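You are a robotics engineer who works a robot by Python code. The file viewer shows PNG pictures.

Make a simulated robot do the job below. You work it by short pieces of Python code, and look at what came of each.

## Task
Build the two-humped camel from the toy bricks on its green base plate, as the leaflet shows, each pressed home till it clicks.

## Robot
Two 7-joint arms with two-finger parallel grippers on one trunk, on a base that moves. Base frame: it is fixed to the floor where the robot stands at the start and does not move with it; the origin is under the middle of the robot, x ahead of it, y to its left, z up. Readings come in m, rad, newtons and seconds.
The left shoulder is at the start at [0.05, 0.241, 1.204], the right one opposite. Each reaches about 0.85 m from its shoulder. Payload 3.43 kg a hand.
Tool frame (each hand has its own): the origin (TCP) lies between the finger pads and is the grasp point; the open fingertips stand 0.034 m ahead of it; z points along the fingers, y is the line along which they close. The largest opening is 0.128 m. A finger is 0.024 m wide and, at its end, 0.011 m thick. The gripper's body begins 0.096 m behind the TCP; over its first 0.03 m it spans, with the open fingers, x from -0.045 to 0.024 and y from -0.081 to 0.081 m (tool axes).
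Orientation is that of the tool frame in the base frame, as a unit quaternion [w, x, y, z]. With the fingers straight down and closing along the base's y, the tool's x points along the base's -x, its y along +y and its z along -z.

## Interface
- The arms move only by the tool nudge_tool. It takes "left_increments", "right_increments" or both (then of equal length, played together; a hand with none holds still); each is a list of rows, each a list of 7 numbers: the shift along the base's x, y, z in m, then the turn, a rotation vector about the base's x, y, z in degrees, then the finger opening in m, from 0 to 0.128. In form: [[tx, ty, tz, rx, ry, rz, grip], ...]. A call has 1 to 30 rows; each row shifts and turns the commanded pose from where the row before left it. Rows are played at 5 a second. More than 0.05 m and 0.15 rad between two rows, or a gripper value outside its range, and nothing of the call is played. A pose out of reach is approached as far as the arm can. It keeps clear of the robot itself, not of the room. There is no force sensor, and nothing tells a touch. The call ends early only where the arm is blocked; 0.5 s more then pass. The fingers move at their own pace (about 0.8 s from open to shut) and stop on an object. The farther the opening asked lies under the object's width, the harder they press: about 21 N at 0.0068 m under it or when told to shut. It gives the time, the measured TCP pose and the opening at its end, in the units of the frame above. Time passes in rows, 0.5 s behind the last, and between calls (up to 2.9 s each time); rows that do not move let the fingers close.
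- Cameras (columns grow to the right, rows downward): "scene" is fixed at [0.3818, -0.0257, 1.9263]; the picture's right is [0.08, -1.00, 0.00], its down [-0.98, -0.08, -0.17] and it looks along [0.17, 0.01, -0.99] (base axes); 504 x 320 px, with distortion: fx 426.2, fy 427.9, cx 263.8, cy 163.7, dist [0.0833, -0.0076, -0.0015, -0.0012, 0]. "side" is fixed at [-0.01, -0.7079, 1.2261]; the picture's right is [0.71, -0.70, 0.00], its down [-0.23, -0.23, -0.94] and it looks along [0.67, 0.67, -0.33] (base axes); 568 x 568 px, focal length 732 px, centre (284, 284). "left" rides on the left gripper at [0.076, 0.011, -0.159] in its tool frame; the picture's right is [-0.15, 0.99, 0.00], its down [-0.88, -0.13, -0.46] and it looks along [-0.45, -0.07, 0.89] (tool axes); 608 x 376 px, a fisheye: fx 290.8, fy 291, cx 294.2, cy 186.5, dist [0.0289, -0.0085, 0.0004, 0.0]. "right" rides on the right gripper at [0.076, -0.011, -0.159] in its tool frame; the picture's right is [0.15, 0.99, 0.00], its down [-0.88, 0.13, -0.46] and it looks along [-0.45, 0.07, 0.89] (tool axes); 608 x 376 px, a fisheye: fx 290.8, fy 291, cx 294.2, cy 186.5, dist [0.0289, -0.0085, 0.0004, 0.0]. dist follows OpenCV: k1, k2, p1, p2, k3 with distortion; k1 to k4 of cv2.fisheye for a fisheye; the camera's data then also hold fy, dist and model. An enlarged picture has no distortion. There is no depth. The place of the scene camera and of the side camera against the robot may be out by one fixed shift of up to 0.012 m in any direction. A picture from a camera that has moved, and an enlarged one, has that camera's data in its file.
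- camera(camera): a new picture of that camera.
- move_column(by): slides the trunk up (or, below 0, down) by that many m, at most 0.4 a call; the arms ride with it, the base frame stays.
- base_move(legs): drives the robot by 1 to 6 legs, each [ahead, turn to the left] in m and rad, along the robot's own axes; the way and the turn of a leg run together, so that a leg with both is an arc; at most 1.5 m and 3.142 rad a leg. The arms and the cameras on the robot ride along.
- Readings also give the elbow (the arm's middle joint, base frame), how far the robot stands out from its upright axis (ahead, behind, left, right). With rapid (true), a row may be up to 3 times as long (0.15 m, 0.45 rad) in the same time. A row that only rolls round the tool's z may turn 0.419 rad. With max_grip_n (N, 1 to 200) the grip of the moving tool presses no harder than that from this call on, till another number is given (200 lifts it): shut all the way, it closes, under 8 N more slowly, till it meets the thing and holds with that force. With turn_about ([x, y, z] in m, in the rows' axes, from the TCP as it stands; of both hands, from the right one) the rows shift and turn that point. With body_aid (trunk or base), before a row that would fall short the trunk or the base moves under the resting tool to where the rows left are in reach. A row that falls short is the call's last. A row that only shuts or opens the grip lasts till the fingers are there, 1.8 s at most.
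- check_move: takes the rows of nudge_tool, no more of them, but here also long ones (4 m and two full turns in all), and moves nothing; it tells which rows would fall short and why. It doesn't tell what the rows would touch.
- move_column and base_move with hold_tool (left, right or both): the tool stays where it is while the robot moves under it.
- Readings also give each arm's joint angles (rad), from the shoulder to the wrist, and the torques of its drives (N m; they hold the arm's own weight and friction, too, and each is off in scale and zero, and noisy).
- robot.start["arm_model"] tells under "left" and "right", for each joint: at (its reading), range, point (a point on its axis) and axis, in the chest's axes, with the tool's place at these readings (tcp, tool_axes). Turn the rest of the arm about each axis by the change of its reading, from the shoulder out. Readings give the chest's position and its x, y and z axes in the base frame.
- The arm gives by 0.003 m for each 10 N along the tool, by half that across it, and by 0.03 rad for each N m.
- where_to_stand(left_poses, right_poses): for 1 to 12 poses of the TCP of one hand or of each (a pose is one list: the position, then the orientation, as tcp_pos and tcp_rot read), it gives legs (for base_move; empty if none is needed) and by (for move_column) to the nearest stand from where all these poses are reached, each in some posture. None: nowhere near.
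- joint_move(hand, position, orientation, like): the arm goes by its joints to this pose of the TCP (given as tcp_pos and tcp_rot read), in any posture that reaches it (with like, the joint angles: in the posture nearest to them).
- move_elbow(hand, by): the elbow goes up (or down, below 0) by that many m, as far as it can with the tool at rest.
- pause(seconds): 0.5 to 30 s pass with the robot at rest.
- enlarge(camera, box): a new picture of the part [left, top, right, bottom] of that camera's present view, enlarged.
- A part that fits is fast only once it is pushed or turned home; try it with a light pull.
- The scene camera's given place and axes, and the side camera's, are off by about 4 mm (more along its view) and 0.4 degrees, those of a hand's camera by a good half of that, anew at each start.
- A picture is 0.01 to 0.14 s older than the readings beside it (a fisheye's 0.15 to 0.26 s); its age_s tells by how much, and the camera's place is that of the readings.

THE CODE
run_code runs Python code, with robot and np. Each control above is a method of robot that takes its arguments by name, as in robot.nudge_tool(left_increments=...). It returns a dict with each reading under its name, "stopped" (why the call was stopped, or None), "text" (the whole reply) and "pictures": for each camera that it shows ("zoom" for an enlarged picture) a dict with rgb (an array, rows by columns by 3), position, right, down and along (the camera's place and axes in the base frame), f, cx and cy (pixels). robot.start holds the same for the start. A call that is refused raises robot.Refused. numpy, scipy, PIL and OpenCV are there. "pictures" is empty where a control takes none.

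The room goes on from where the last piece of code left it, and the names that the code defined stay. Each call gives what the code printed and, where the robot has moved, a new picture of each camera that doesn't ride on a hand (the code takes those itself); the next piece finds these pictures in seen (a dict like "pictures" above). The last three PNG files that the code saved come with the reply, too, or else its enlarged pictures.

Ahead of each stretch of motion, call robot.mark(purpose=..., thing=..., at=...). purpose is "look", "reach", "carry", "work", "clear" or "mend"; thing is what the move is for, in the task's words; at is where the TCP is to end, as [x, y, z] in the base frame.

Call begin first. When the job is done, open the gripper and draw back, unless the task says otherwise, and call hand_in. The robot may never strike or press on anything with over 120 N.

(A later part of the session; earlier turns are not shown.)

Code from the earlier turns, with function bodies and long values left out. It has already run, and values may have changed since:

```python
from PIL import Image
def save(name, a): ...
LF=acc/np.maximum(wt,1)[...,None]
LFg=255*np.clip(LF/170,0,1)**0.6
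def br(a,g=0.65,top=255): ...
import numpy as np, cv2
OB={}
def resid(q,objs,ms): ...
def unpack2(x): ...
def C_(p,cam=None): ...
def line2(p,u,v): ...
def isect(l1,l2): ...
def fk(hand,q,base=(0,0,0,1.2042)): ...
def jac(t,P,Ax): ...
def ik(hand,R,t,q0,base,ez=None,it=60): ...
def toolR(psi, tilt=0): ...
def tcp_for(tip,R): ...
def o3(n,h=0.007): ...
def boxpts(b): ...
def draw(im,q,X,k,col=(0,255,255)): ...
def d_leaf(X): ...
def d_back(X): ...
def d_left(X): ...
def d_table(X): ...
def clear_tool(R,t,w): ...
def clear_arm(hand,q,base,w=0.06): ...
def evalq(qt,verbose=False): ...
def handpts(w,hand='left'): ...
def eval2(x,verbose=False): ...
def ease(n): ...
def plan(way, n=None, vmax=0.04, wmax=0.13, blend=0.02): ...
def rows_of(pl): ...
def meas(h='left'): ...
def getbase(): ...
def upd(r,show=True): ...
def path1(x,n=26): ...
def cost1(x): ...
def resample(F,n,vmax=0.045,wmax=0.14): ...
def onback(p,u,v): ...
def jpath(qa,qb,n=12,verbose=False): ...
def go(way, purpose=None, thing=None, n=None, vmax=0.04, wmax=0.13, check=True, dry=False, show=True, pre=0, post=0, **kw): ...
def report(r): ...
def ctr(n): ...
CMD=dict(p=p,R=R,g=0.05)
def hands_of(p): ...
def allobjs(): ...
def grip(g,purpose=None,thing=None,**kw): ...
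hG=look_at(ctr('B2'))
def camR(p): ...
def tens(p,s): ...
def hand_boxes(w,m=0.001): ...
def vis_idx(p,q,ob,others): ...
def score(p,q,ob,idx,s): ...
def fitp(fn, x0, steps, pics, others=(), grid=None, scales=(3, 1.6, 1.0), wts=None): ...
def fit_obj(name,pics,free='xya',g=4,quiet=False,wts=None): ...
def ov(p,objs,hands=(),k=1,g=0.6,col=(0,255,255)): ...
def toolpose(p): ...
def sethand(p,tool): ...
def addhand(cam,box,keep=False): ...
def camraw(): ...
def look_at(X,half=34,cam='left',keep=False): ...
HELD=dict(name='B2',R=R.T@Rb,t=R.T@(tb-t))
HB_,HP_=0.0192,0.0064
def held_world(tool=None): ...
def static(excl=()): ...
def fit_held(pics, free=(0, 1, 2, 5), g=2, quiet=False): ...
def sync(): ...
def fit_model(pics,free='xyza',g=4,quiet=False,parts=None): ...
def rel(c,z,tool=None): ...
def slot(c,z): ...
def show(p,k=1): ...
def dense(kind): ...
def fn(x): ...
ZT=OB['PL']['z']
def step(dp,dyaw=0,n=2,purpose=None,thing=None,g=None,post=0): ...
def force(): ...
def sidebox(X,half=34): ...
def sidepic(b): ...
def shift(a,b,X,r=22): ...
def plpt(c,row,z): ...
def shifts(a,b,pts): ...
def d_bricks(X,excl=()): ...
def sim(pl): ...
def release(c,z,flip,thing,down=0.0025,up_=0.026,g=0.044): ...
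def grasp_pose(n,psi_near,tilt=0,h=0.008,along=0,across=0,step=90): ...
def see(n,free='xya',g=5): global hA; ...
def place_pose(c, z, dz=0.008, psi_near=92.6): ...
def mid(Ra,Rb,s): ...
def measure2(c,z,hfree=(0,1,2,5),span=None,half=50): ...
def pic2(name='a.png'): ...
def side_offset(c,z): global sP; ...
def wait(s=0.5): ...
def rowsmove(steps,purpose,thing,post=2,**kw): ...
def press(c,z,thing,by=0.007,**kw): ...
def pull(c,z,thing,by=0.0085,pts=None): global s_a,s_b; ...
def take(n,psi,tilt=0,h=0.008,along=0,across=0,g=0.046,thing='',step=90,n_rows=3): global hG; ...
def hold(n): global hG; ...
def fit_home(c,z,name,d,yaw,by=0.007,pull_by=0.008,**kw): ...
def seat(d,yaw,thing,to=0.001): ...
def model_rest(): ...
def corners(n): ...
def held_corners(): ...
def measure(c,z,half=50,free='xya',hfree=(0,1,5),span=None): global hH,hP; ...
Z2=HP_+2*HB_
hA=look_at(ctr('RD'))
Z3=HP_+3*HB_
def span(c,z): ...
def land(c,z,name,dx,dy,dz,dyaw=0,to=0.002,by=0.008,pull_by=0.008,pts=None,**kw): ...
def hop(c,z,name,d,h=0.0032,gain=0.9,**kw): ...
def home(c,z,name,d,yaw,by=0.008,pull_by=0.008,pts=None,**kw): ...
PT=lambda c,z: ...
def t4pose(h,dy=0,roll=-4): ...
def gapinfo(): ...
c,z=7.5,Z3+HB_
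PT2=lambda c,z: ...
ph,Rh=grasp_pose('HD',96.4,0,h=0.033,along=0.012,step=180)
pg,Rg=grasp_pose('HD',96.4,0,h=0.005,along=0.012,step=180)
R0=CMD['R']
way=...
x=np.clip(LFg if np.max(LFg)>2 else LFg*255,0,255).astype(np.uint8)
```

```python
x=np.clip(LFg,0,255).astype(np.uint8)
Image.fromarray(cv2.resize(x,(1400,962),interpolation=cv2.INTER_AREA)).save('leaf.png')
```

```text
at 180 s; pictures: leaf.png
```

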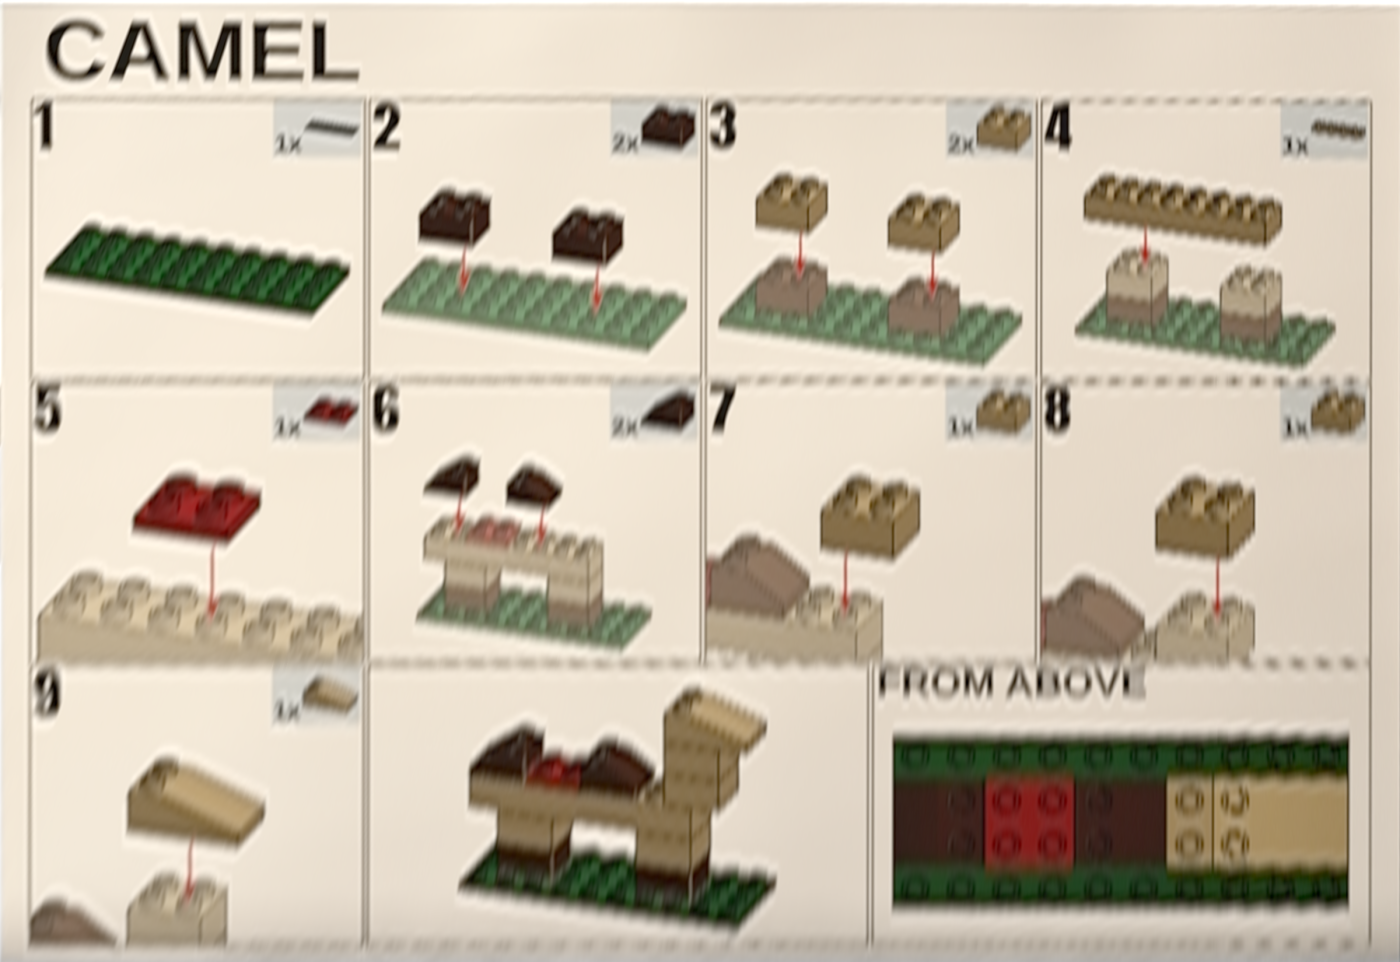

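```python
take('HD',96.4,0,h=0.004,along=0.0135,across=0.0015,g=0.046,thing='tan slope for the head',step=180)
print(HELD);save('a.png',show(hG))
```

```text
fingers to bricks (0.0054, 'HD', 2) held to bricks None
clear [0.2816 0.1926 0.0466 0.0027]
t 182.4 stop None tcp [0.5379 0.3396 0.9122] err mm [-2.6 -1.6  1.5] rot deg [-0.25  0.07  0.09] w 0.0304 
   q [0.998, 1.833, -1.351, 1.557, 1.728, -1.239, -1.401] tq [3.65, 8.48, 6.34, -1.41, -0.02, -0.05, 0.04] elbow [0.254, 0.3366, 1.2453] chest z 1.2064
HD fit [0.5394 0.3264 0.8727] a -83.53 score 0.55 n 200
held t [-13.04   0.08  38.86] change [ 0.28  0.05 -0.65 -0.07] score 0.56 n 198
{'name': 'HD', 'R': array([[-1.    ,  0.0013,  0.    ],
       [ 0.0013,  1.    ,  0.    ],
       [ 0.    ,  0.    , -1.    ]]), 't': array([-0.013 ,  0.0001,  0.0389])}
at 182 s; pictures: scene, side, a.png
```

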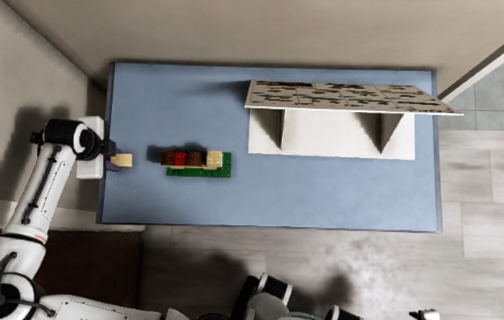

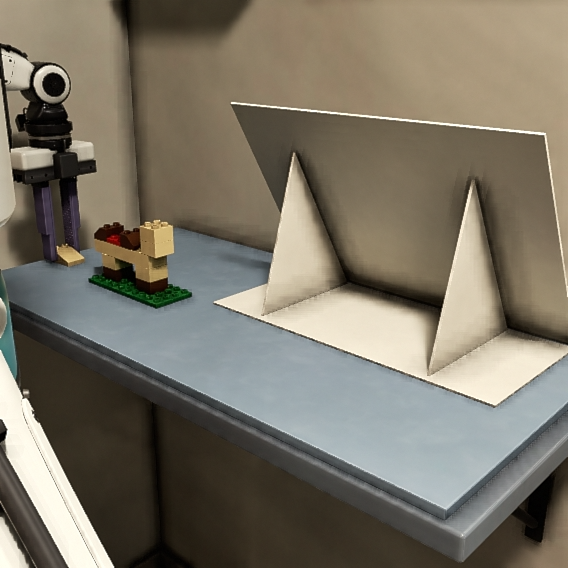

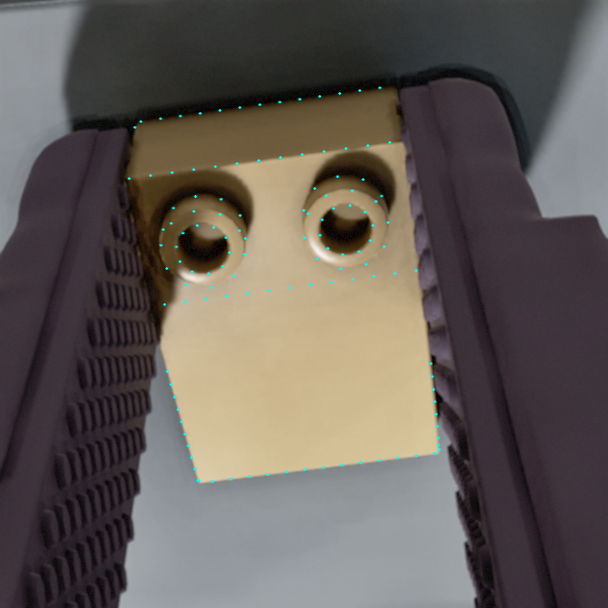

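```python
c,z=8.0,Z3+2*HB_
pt,Rt=place_pose(c,z,dz=0.006);pt=pt+np.array([0.0015,0.0018,-0.0003]);print(pt,Rt)
R0=CMD['R'];p0=CMD['p']
way=[(p0+np.array([0,-0.001,0.022]),R0,0.),(np.array([0.542,0.295,1.01]),mid(R0,Rt,0.25),0.),(np.array([0.546,0.19,1.052]),mid(R0,Rt,0.7),0.),(pt+np.array([0,0.012,0.026]),Rt,0.),(pt+np.array([0,0,0.010]),Rt,0.),(pt,Rt,0.)]
go(way,'carry','tan slope for the head',dry=True,post=3)
```

```text
[0.5492 0.0951 1.0197] [[-0.0493  0.9988  0.    ]
 [ 0.9988  0.0493  0.    ]
 [ 0.      0.     -1.    ]]
fingers to bricks (0.0061, 'T2', 11) held to bricks (0.0012, 'T2', 11)
14 rows; clear leaf/back/left/table [0.0579 0.1926 0.0466 0.0027] ik 0.000 [ 1.09  1.47 -0.9   2.01  1.61 -1.77 -0.65] [0.3443 0.3069 1.1959] every row is in reach
at 182 s; pictures: scene, side
```

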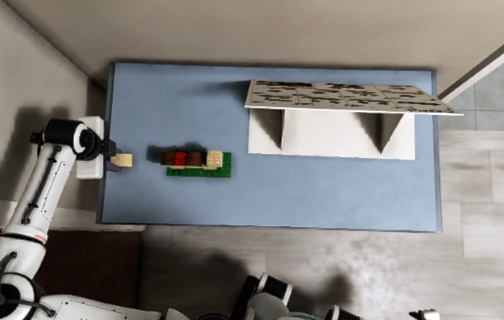

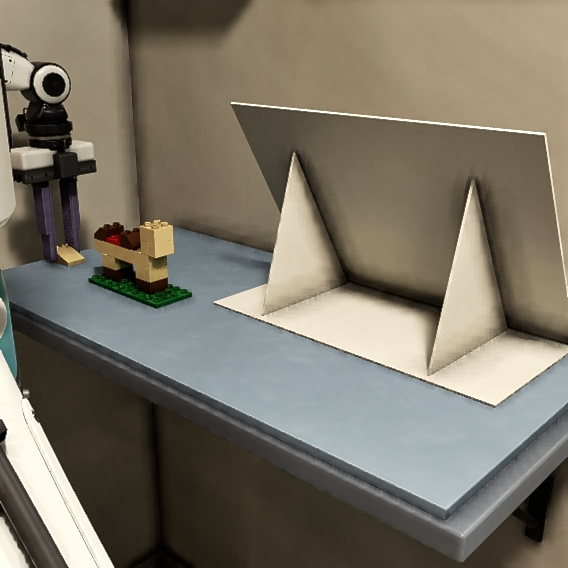

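```python
go(way,'carry','tan slope for the head',post=3)
KW=dict(span=span(c,z))
d,yaw=measure2(c,z,**KW);pic2()
```

```text
fingers to bricks (0.0061, 'T2', 11) held to bricks (0.0012, 'T2', 11)
14 rows; clear leaf/back/left/table [0.0579 0.1926 0.0466 0.0027] ik 0.000 [ 1.09  1.47 -0.9   2.01  1.61 -1.77 -0.65] [0.3443 0.3069 1.1959] every row is in reach
t 185.3 stop None tcp [0.5454 0.0934 1.02  ] err mm [-3.8 -1.7  0.3] rot deg [-0.17  0.16  0.25] w 0.0304 
   q [1.107, 1.475, -0.918, 2.016, 1.62, -1.759, -0.642] tq [7.99, 5.32, 6.48, -0.82, 0.01, -0.11, 0.03] elbow [0.3444, 0.3077, 1.1983] chest z 1.2078
held t [-12.99   0.13  38.62] change [ 0.05  0.05 -0.24  1.9 ] score 0.53 n 197
model [0.5439 0.1358 0.8739] a -87.15 score 0.56 n 757
brick - slot mm [-0.53  0.49  5.12] yaw 0.20 up [0.0028 0.0029]
==> offset mm [-0.32  0.89  6.27] yaw 0.20 side resid [ 0.48 -0.28  0.17] [ 0.65  0.66  0.9  -3.25 10.36  1.82]
at 185 s; pictures: scene, side, a.png
```

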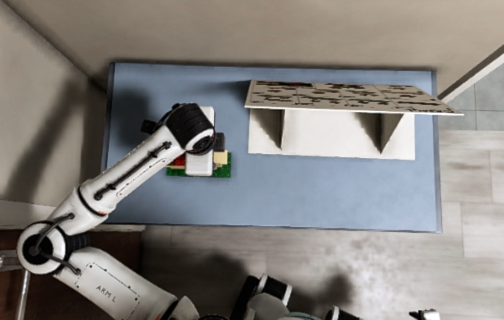

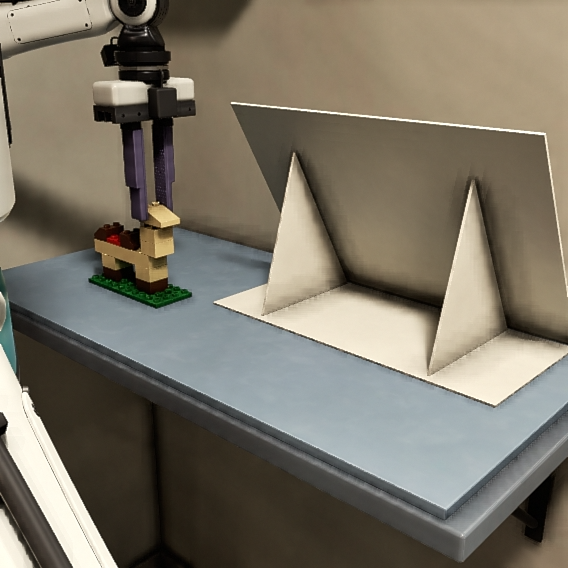

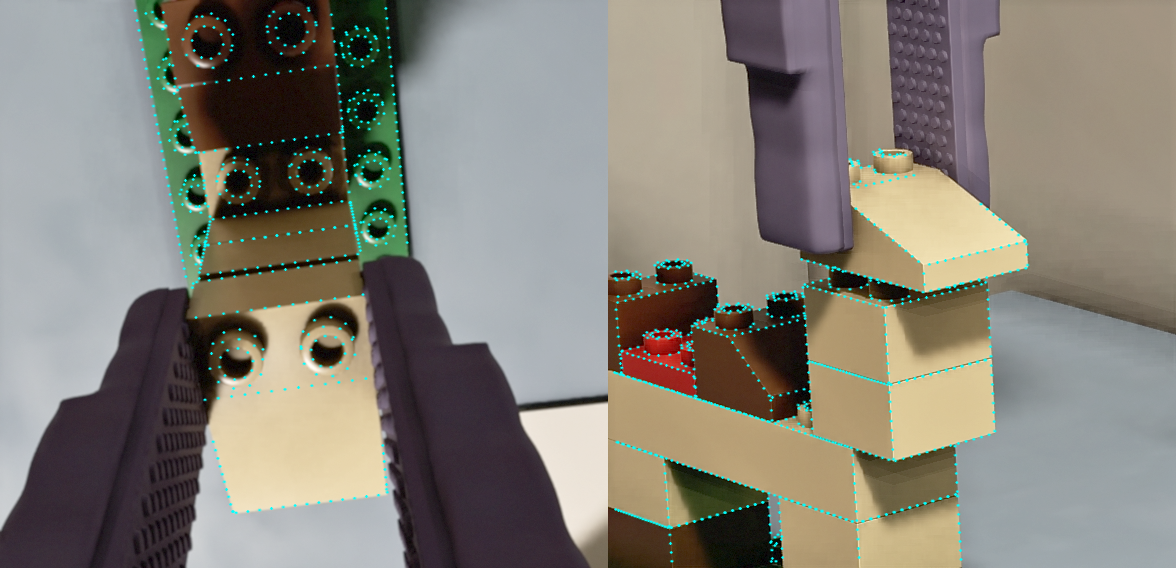

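```python
PT3=dict(plate_c9=plpt(9,3,0.008),plate_c0=plpt(0.5,0,0.008),leg=plpt(7.5,2.5,Z2),neck1=plpt(8.5,0.5,Z3),neck2=plpt(8.5,2.5,Z3+HB_),head=plpt(9.5,2.5,z+0.004))
d,yaw,ok=land(c,z,'head',0.0004,-0.0010,0.0063,-0.2,by=0.008,pull_by=0.008,pts=PT3,**KW);print(ok)
```

```text
t 186.4 stop None tcp [0.5486 0.092  1.0184] err mm [-1.  -2.1  3. ] rot deg [-0.24  0.08  0.13] w 0.0304 
   q [1.103, 1.47, -0.92, 2.014, 1.613, -1.756, -0.649] tq [6.32, 4.07, 4.74, -0.31, -0.04, 0.04, 0.02] elbow [0.3441, 0.3083, 1.199] chest z 1.2079
held t [-12.96   0.12  38.56] change [ 0.02 -0.01 -0.06 -0.19] score 0.54 n 197
model [0.5459 0.1354 0.8741] a -87.03 score 0.56 n 758
brick - slot mm [ 0.51 -0.63  3.36] yaw -0.24 up [0.0013 0.0043]
==> offset mm [ 0.71 -0.36  4.24] yaw -0.24 side resid [ 0.48 -0.29  0.16] [ 0.63  0.66 -1.07 -3.76  4.24 -5.85]
NOT SEATED
False
at 186 s; pictures: scene, side, a.png
```

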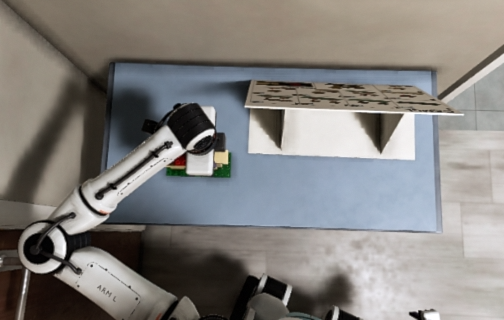

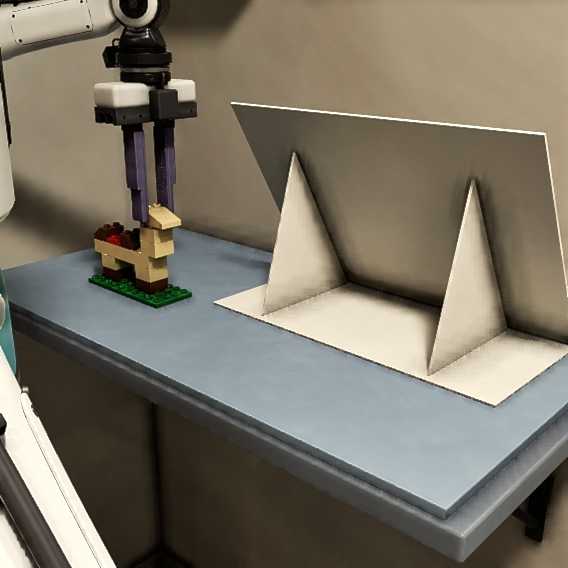

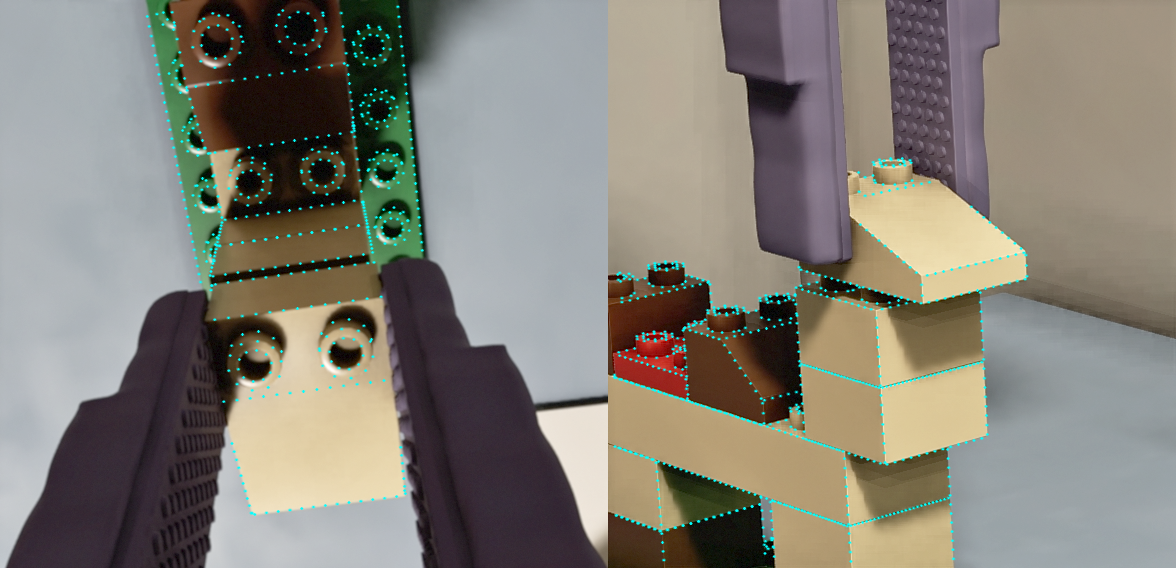

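```python
d,yaw=hop(c,z,'head',d+np.array([0.0001,0,0]),h=0.003,gain=0.9,**KW)
d,yaw,ok=home(c,z,'head',d,yaw,by=0.008,pull_by=0.008,pts=PT3,**KW);print(ok)
```

```text
t 187.9 stop None tcp [0.5481 0.092  1.0184] err mm [-0.8 -2.4  3. ] rot deg [-0.24  0.08  0.13] w 0.0304 
   q [1.101, 1.471, -0.918, 2.016, 1.613, -1.754, -0.648] tq [6.69, 4.3, 4.77, -0.34, -0.06, -0.1, 0.09] elbow [0.3442, 0.3079, 1.1975] chest z 1.2079
held t [-13.     0.12  38.66] change [-0.03 -0.    0.1   0.34] score 0.54 n 197
model [0.5457 0.1354 0.8735] a -87.02 score 0.57 n 758
brick - slot mm [ 0.16 -0.64  3.93] yaw -0.27 up [0.0013 0.0043]
==> offset mm [ 0.27 -0.54  4.32] yaw -0.27 side resid [ 0.28 -0.17  0.09] [ 0.63  0.65 -0.92 -3.02  4.13 -4.66]
NOT SEATED
False
at 188 s; pictures: scene, side, a.png
```

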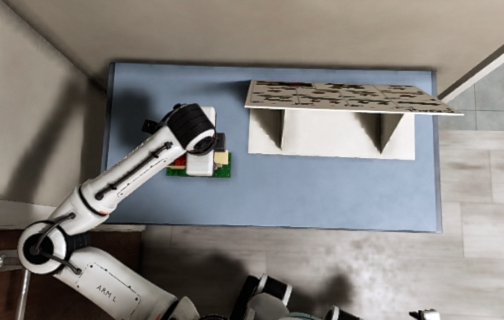

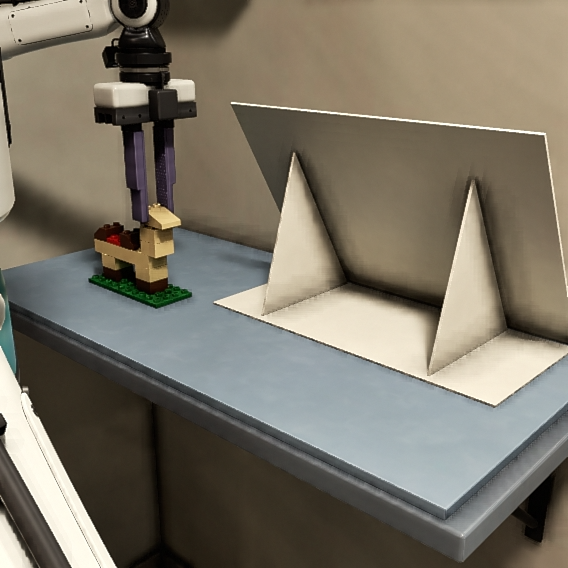

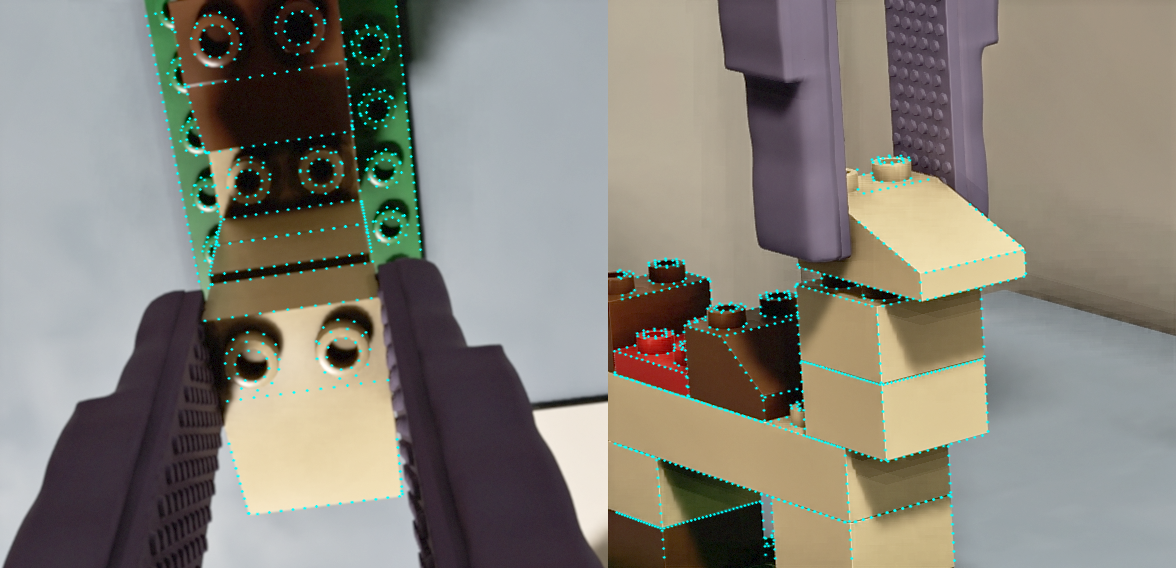

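```python
d,yaw=hop(c,z,'head',np.array([0.00042,-0.00065,0]),h=0.003,gain=1.0,**KW)
d,yaw,ok=home(c,z,'head',d,yaw,by=0.008,pull_by=0.008,pts=PT3,**KW);print(ok)
```

```text
t 189.4 stop None tcp [0.5468 0.0935 1.017 ] err mm [-1.7 -1.6  1.6] rot deg [-0.33  0.15  0.13] w 0.0304 
   q [1.098, 1.475, -0.918, 2.016, 1.613, -1.749, -0.651] tq [6.21, 4.4, 5.28, -0.46, -0.05, -0.08, 0.01] elbow [0.3433, 0.3058, 1.1968] chest z 1.2079
held t [-13.01   0.13  38.67] change [-0.01  0.    0.    0.41] score 0.53 n 197
model [0.5447 0.1362 0.8732] a -86.94 score 0.57 n 749
brick - slot mm [-0.28  0.02  2.82] yaw -0.37 up [0.0027 0.0057]
==> offset mm [-0.16  0.19  3.36] yaw -0.37 side resid [ 0.29 -0.17  0.1 ] [ 0.65  0.65  0.53 -2.63  4.19 -3.68]
t 190.3 stop None tcp [0.5476 0.0919 1.0138] err mm [-0.9 -3.2  6.4] rot deg [-0.24 -0.25  0.13] w 0.0304 
   q [1.087, 1.482, -0.923, 2.021, 1.607, -1.731, -0.651] tq [3.97, 3.8, 2.59, 0.39, 0.18, -0.23, 0.0] elbow [0.3415, 0.3082, 1.1975] chest z 1.2081
held t [-13.01   0.14  38.63] change [ 0.01  0.01 -0.03 -0.35] score 0.52 n 189
model [0.546  0.1348 0.8738] a -86.89 score 0.54 n 753
brick - slot mm [-0.53 -0.16 -0.98] yaw -0.40 up [-0.0043  0.0041]
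==> offset mm [-0.34  0.22  0.11] yaw -0.40 side resid [ 0.45 -0.26  0.16] [ 0.64  0.63 -1.38 -3.2   5.31 -4.26]
t 191.0 stop None tcp [0.546  0.0927 1.0156] err mm [-2.5 -2.4  0.2] rot deg [-0.33  0.15  0.13] w 0.0304 
   q [1.091, 1.478, -0.918, 2.021, 1.614, -1.745, -0.651] tq [8.72, 4.52, 6.64, -0.71, 0.05, -0.19, 0.0] elbow [0.3414, 0.308, 1.1979] chest z 1.2076
plate_c9 right/up mm [-1.02  0.97  0.98]
plate_c0 right/up mm [-1.02 -0.03  0.97]
leg right/up mm [-1.2   1.05  0.99]
neck1 right/up mm [-1.23  1.23  1.  ]
neck2 right/up mm [-1.06  1.2   0.98]
head right/up mm [-1.06  1.32  0.99]
True
at 191 s; pictures: scene, side, a.png, b.png
```

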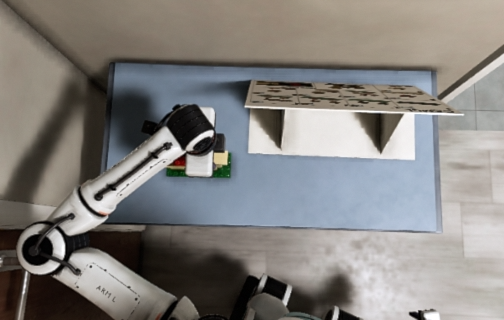

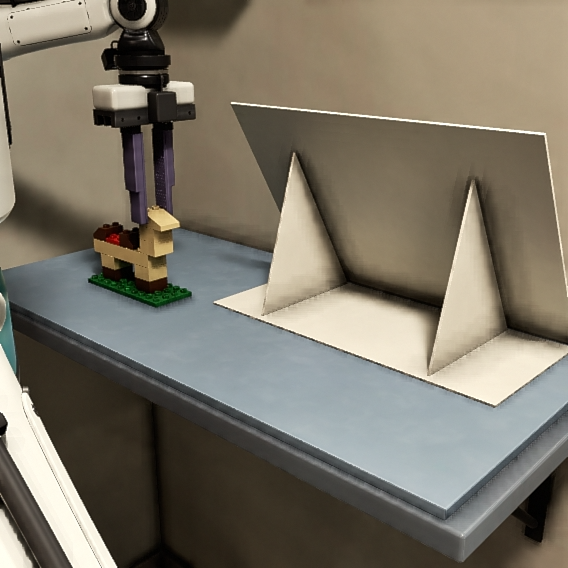

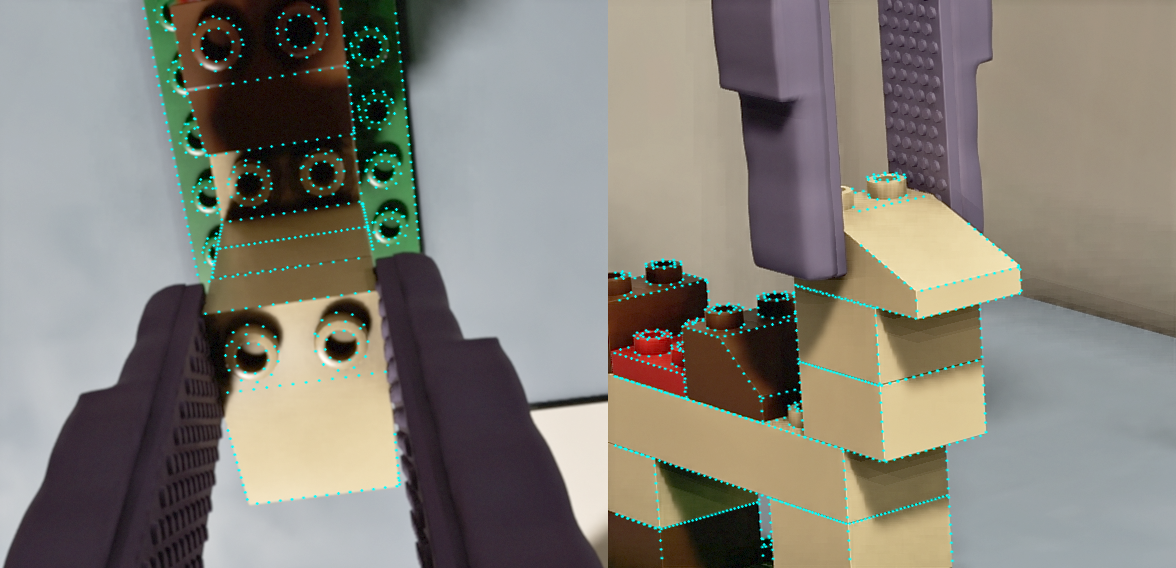

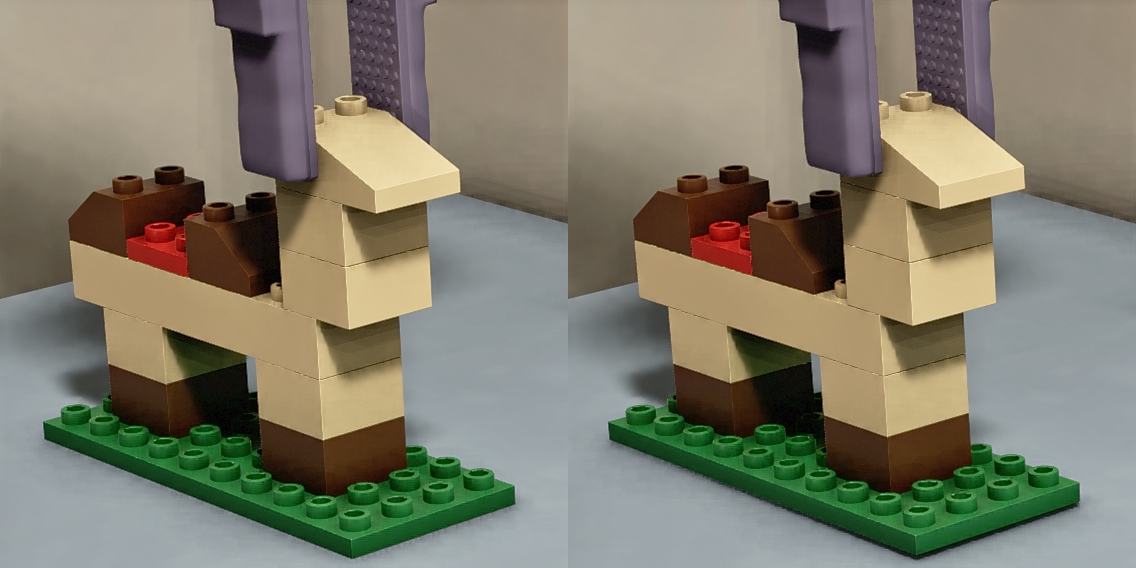

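```python
ims=[]
for P_ in [plpt(8,0.5,Z3+1.6*HB_),plpt(7.2,0.5,Z2+0.004),plpt(7,0.5,0.012),plpt(1.5,0.5,Z3-0.004),plpt(2,0.5,0.02),plpt(4.5,0.5,Z3)]:
    s=sidepic(sidebox([P_],half=22));ims.append(br(s['rgb']))
print([i.shape for i in ims])
Image.fromarray(np.hstack(ims[:3]).astype(np.uint8)).save('j1.png');Image.fromarray(np.hstack(ims[3:]).astype(np.uint8)).save('j2.png')
```

```text
[(568, 568, 3), (568, 568, 3), (568, 568, 3), (568, 568, 3), (568, 568, 3), (568, 568, 3)]
at 191 s; pictures: j1.png, j2.png
```

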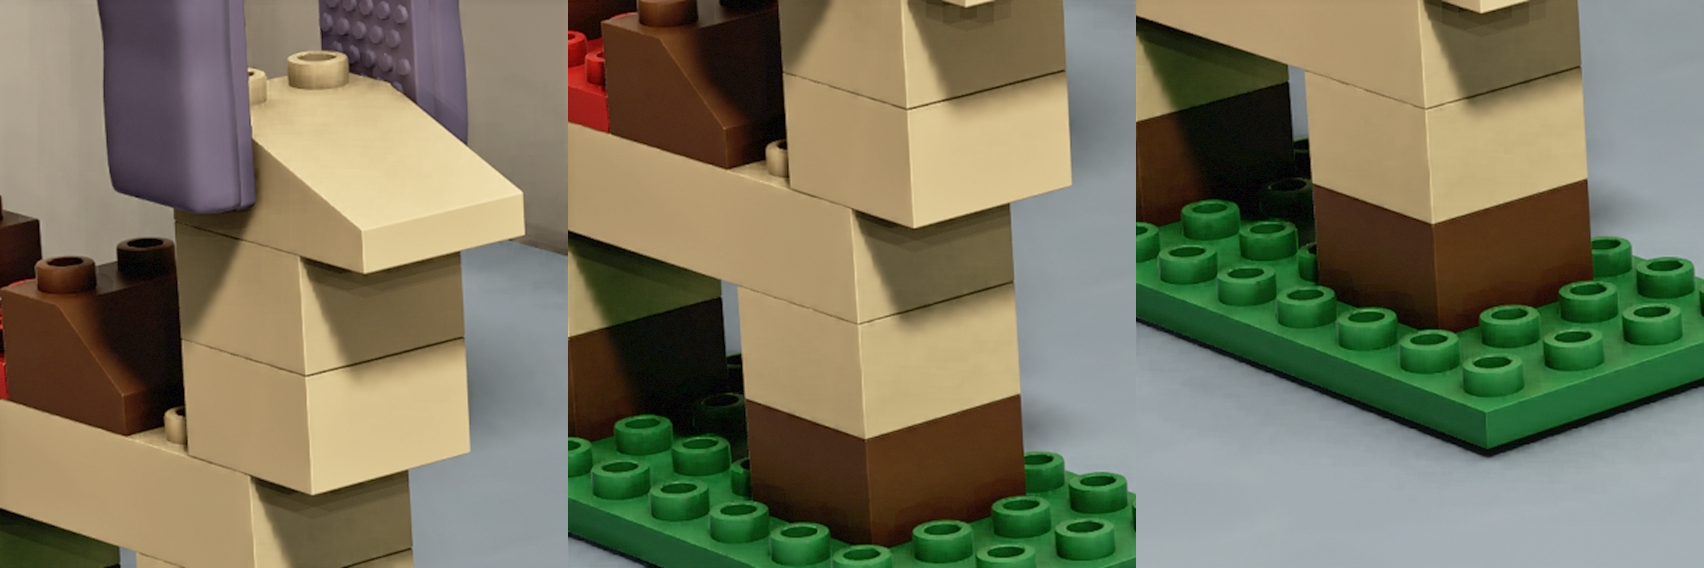

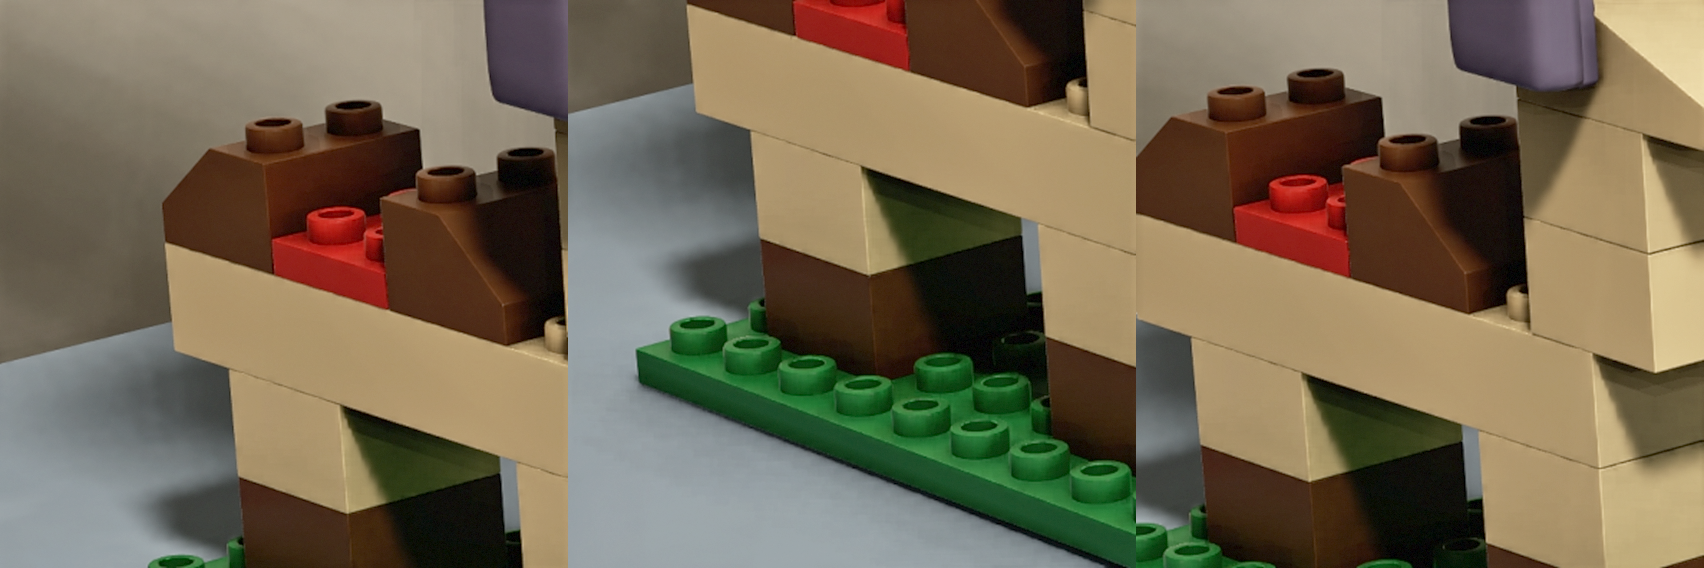

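```python
release(c,z,0,'head',down=0.0022,up_=0.03)
OB['PL'].update(x=0.545,y=0.1355,z=ZT,a=np.radians(-86.9));sync()
R0=CMD['R'];p0=CMD['p']
for end,Re_ in [(np.array([0.47,0.12,1.09]),toolR(92.6,0)),(np.array([0.50,0.17,1.10]),toolR(92.6,0)),(np.array([0.52,0.20,1.10]),toolR(92.6,0))]:
    way=[(p0+np.array([-0.005,0.005,0.02]),R0,0.044),(end,Re_,0.044)]
    go(way,'clear','camel',dry=True)
```

```text
t 192.8 stop None tcp [0.5465 0.0928 1.0455] err mm [-2.  -2.3  2.3] rot deg [-0.41  0.07 -0.03] w 0.0434 
   q [1.143, 1.456, -0.869, 2.004, 1.649, -1.84, -0.641] tq [7.76, 3.91, 5.75, -0.83, -0.06, -0.11, 0.06] elbow [0.3485, 0.3055, 1.1967] chest z 1.2077
fingers to bricks (0.0167, 'HD', 1) held to bricks None
5 rows; clear leaf/back/left/table [0.0582 0.1979 0.0798 0.1352] ik 0.000 [ 1.22  1.71 -0.8   2.21  1.87 -1.87 -0.62] [0.2795 0.3322 1.2308] every row is in reach
fingers to bricks (0.0174, 'HD', 1) held to bricks None
5 rows; clear leaf/back/left/table [0.0582 0.1979 0.0775 0.1352] ik 0.000 [ 1.21  1.75 -0.81  2.03  1.81 -1.9  -0.84] [0.2696 0.3345 1.2347] every row is in reach
fingers to bricks (0.0169, 'HD', 1) held to bricks None
6 rows; clear leaf/back/left/table [0.0582 0.1979 0.0778 0.1352] ik 0.000 [ 1.2   1.74 -0.82  1.91  1.76 -1.9  -0.96] [0.2708 0.3342 1.2345] every row is in reach
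at 193 s; pictures: scene, side
```

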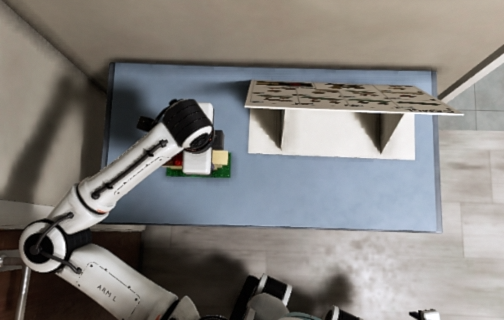

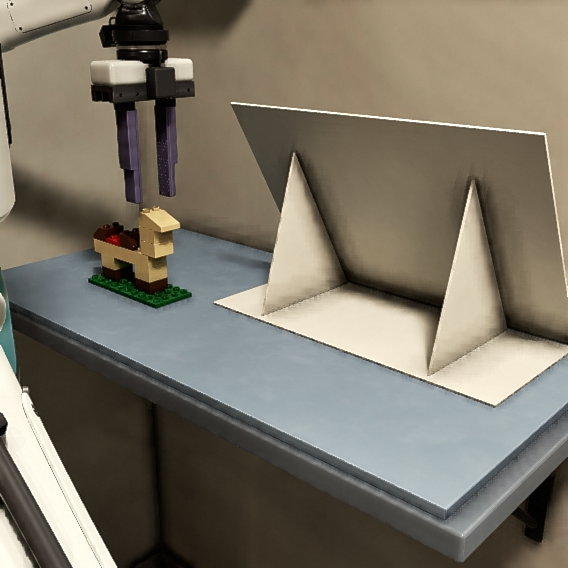

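```python
way=[(p0+np.array([-0.004,0.008,0.022]),R0,0.044),(np.array([0.485,0.235,1.10]),toolR(92.6,0),0.044)]
go(way,'clear','camel',dry=True)
go(way,'clear','camel',post=1)
s=sidepic(sidebox([plpt(-0.5,0,0),plpt(9.5,0,0),plpt(9.5,3.5,0),plpt(8,1.5,0.13)]));A_=br(s['rgb'])
zt=robot.enlarge(camera='scene',box=[150,125,250,190])['pictures']['zoom']
Image.fromarray(A_.astype(np.uint8)).save('f1.png');Image.fromarray(br(zt['rgb']).astype(np.uint8)).save('f2.png')
```

```text
fingers to bricks (0.0172, 'HD', 1) held to bricks None
7 rows; clear leaf/back/left/table [0.0582 0.1979 0.0717 0.1352] ik 0.000 [ 1.2   1.94 -0.89  1.96  1.82 -1.83 -1.09] [0.2155 0.3403 1.2541] every row is in reach
fingers to bricks (0.0172, 'HD', 1) held to bricks None
8 rows; clear leaf/back/left/table [0.0582 0.1979 0.0717 0.1352] ik 0.000 [ 1.2   1.94 -0.89  1.96  1.82 -1.83 -1.09] [0.2155 0.3403 1.2541] every row is in reach
t 194.7 stop None tcp [0.4845 0.2334 1.1014] err mm [-0.5 -1.6  1.4] rot deg [ 0.08  0.08 -0.01] w 0.0434 
   q [1.126, 1.955, -0.826, 1.953, 1.852, -1.808, -1.091] tq [2.45, 4.86, 6.07, -1.13, -0.11, -0.17, 0.1] elbow [0.213, 0.3395, 1.262] chest z 1.2046
at 195 s; pictures: scene, side, f1.png, f2.png
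```

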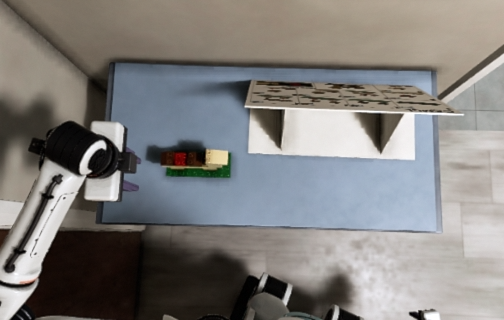

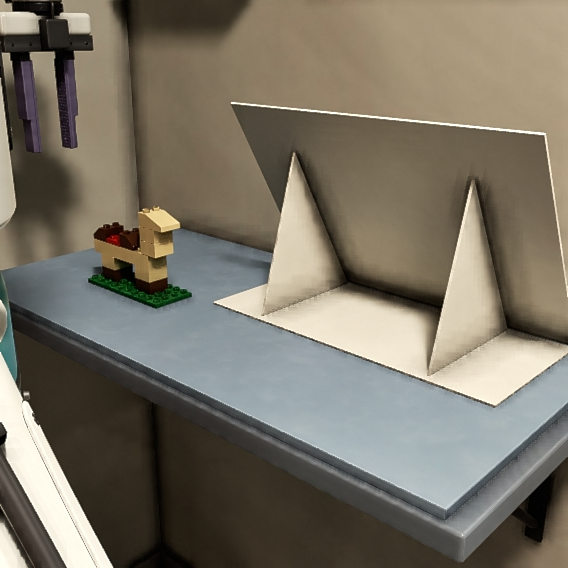

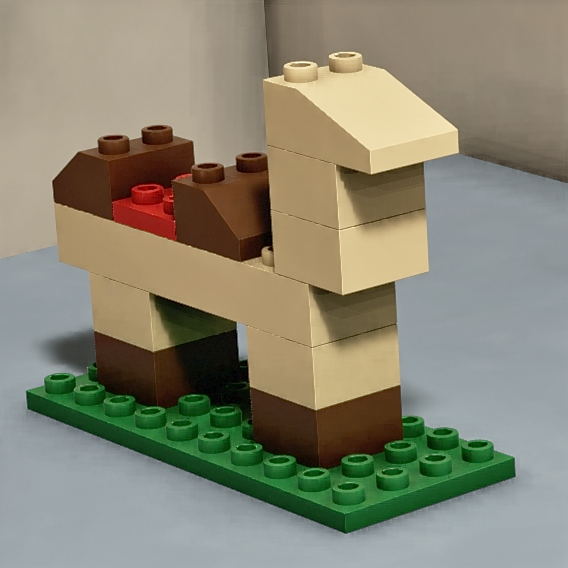

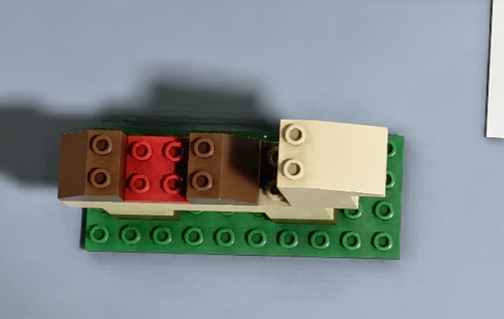

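```python
p_=robot.start['pictures']
a0=p_['scene']['rgb'];b0=p_['side']['rgb'];a1=seen['scene']['rgb'];b1=seen['side']['rgb']
Image.fromarray(np.hstack([a0,a1]).astype(np.uint8)).save('c1.png');Image.fromarray(np.hstack([b0,b1]).astype(np.uint8)).save('c2.png')
```

```text
at 195 s; pictures: c1.png, c2.png
```

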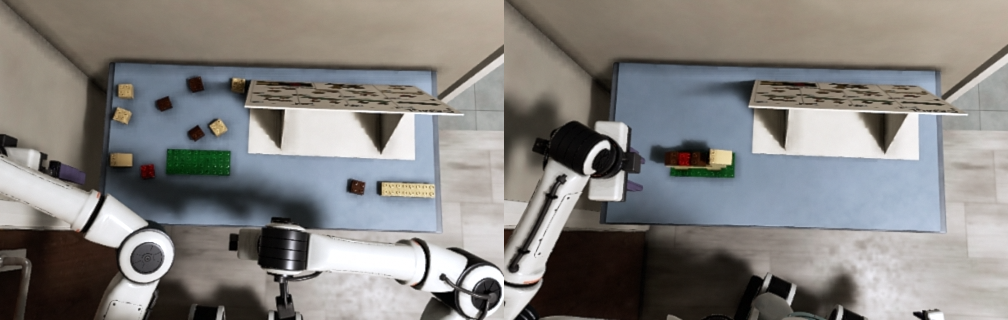

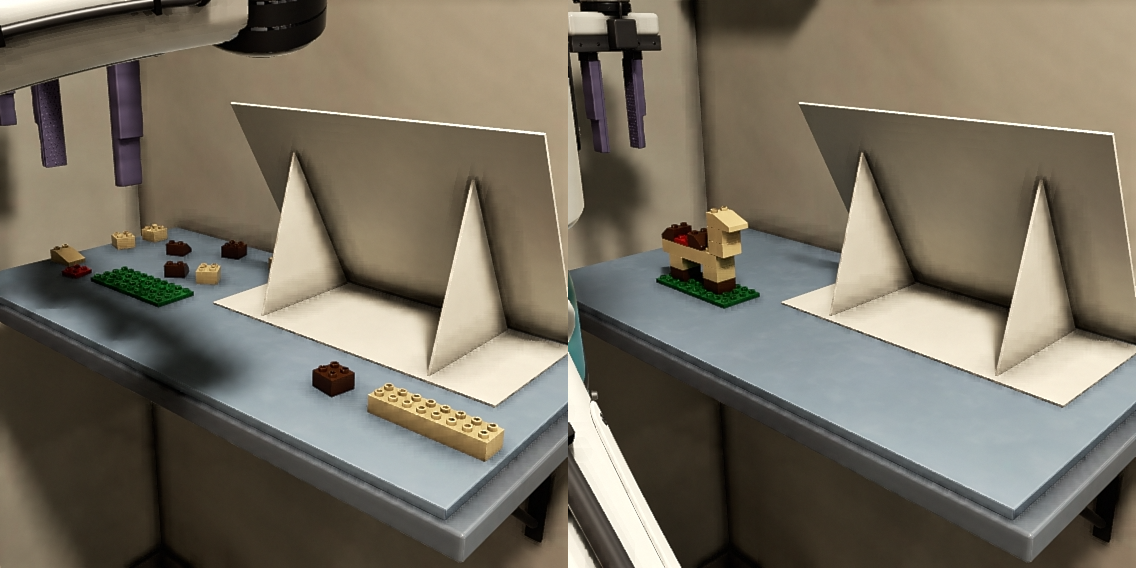

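Request:
hand_in()

```text
Handed in.
```

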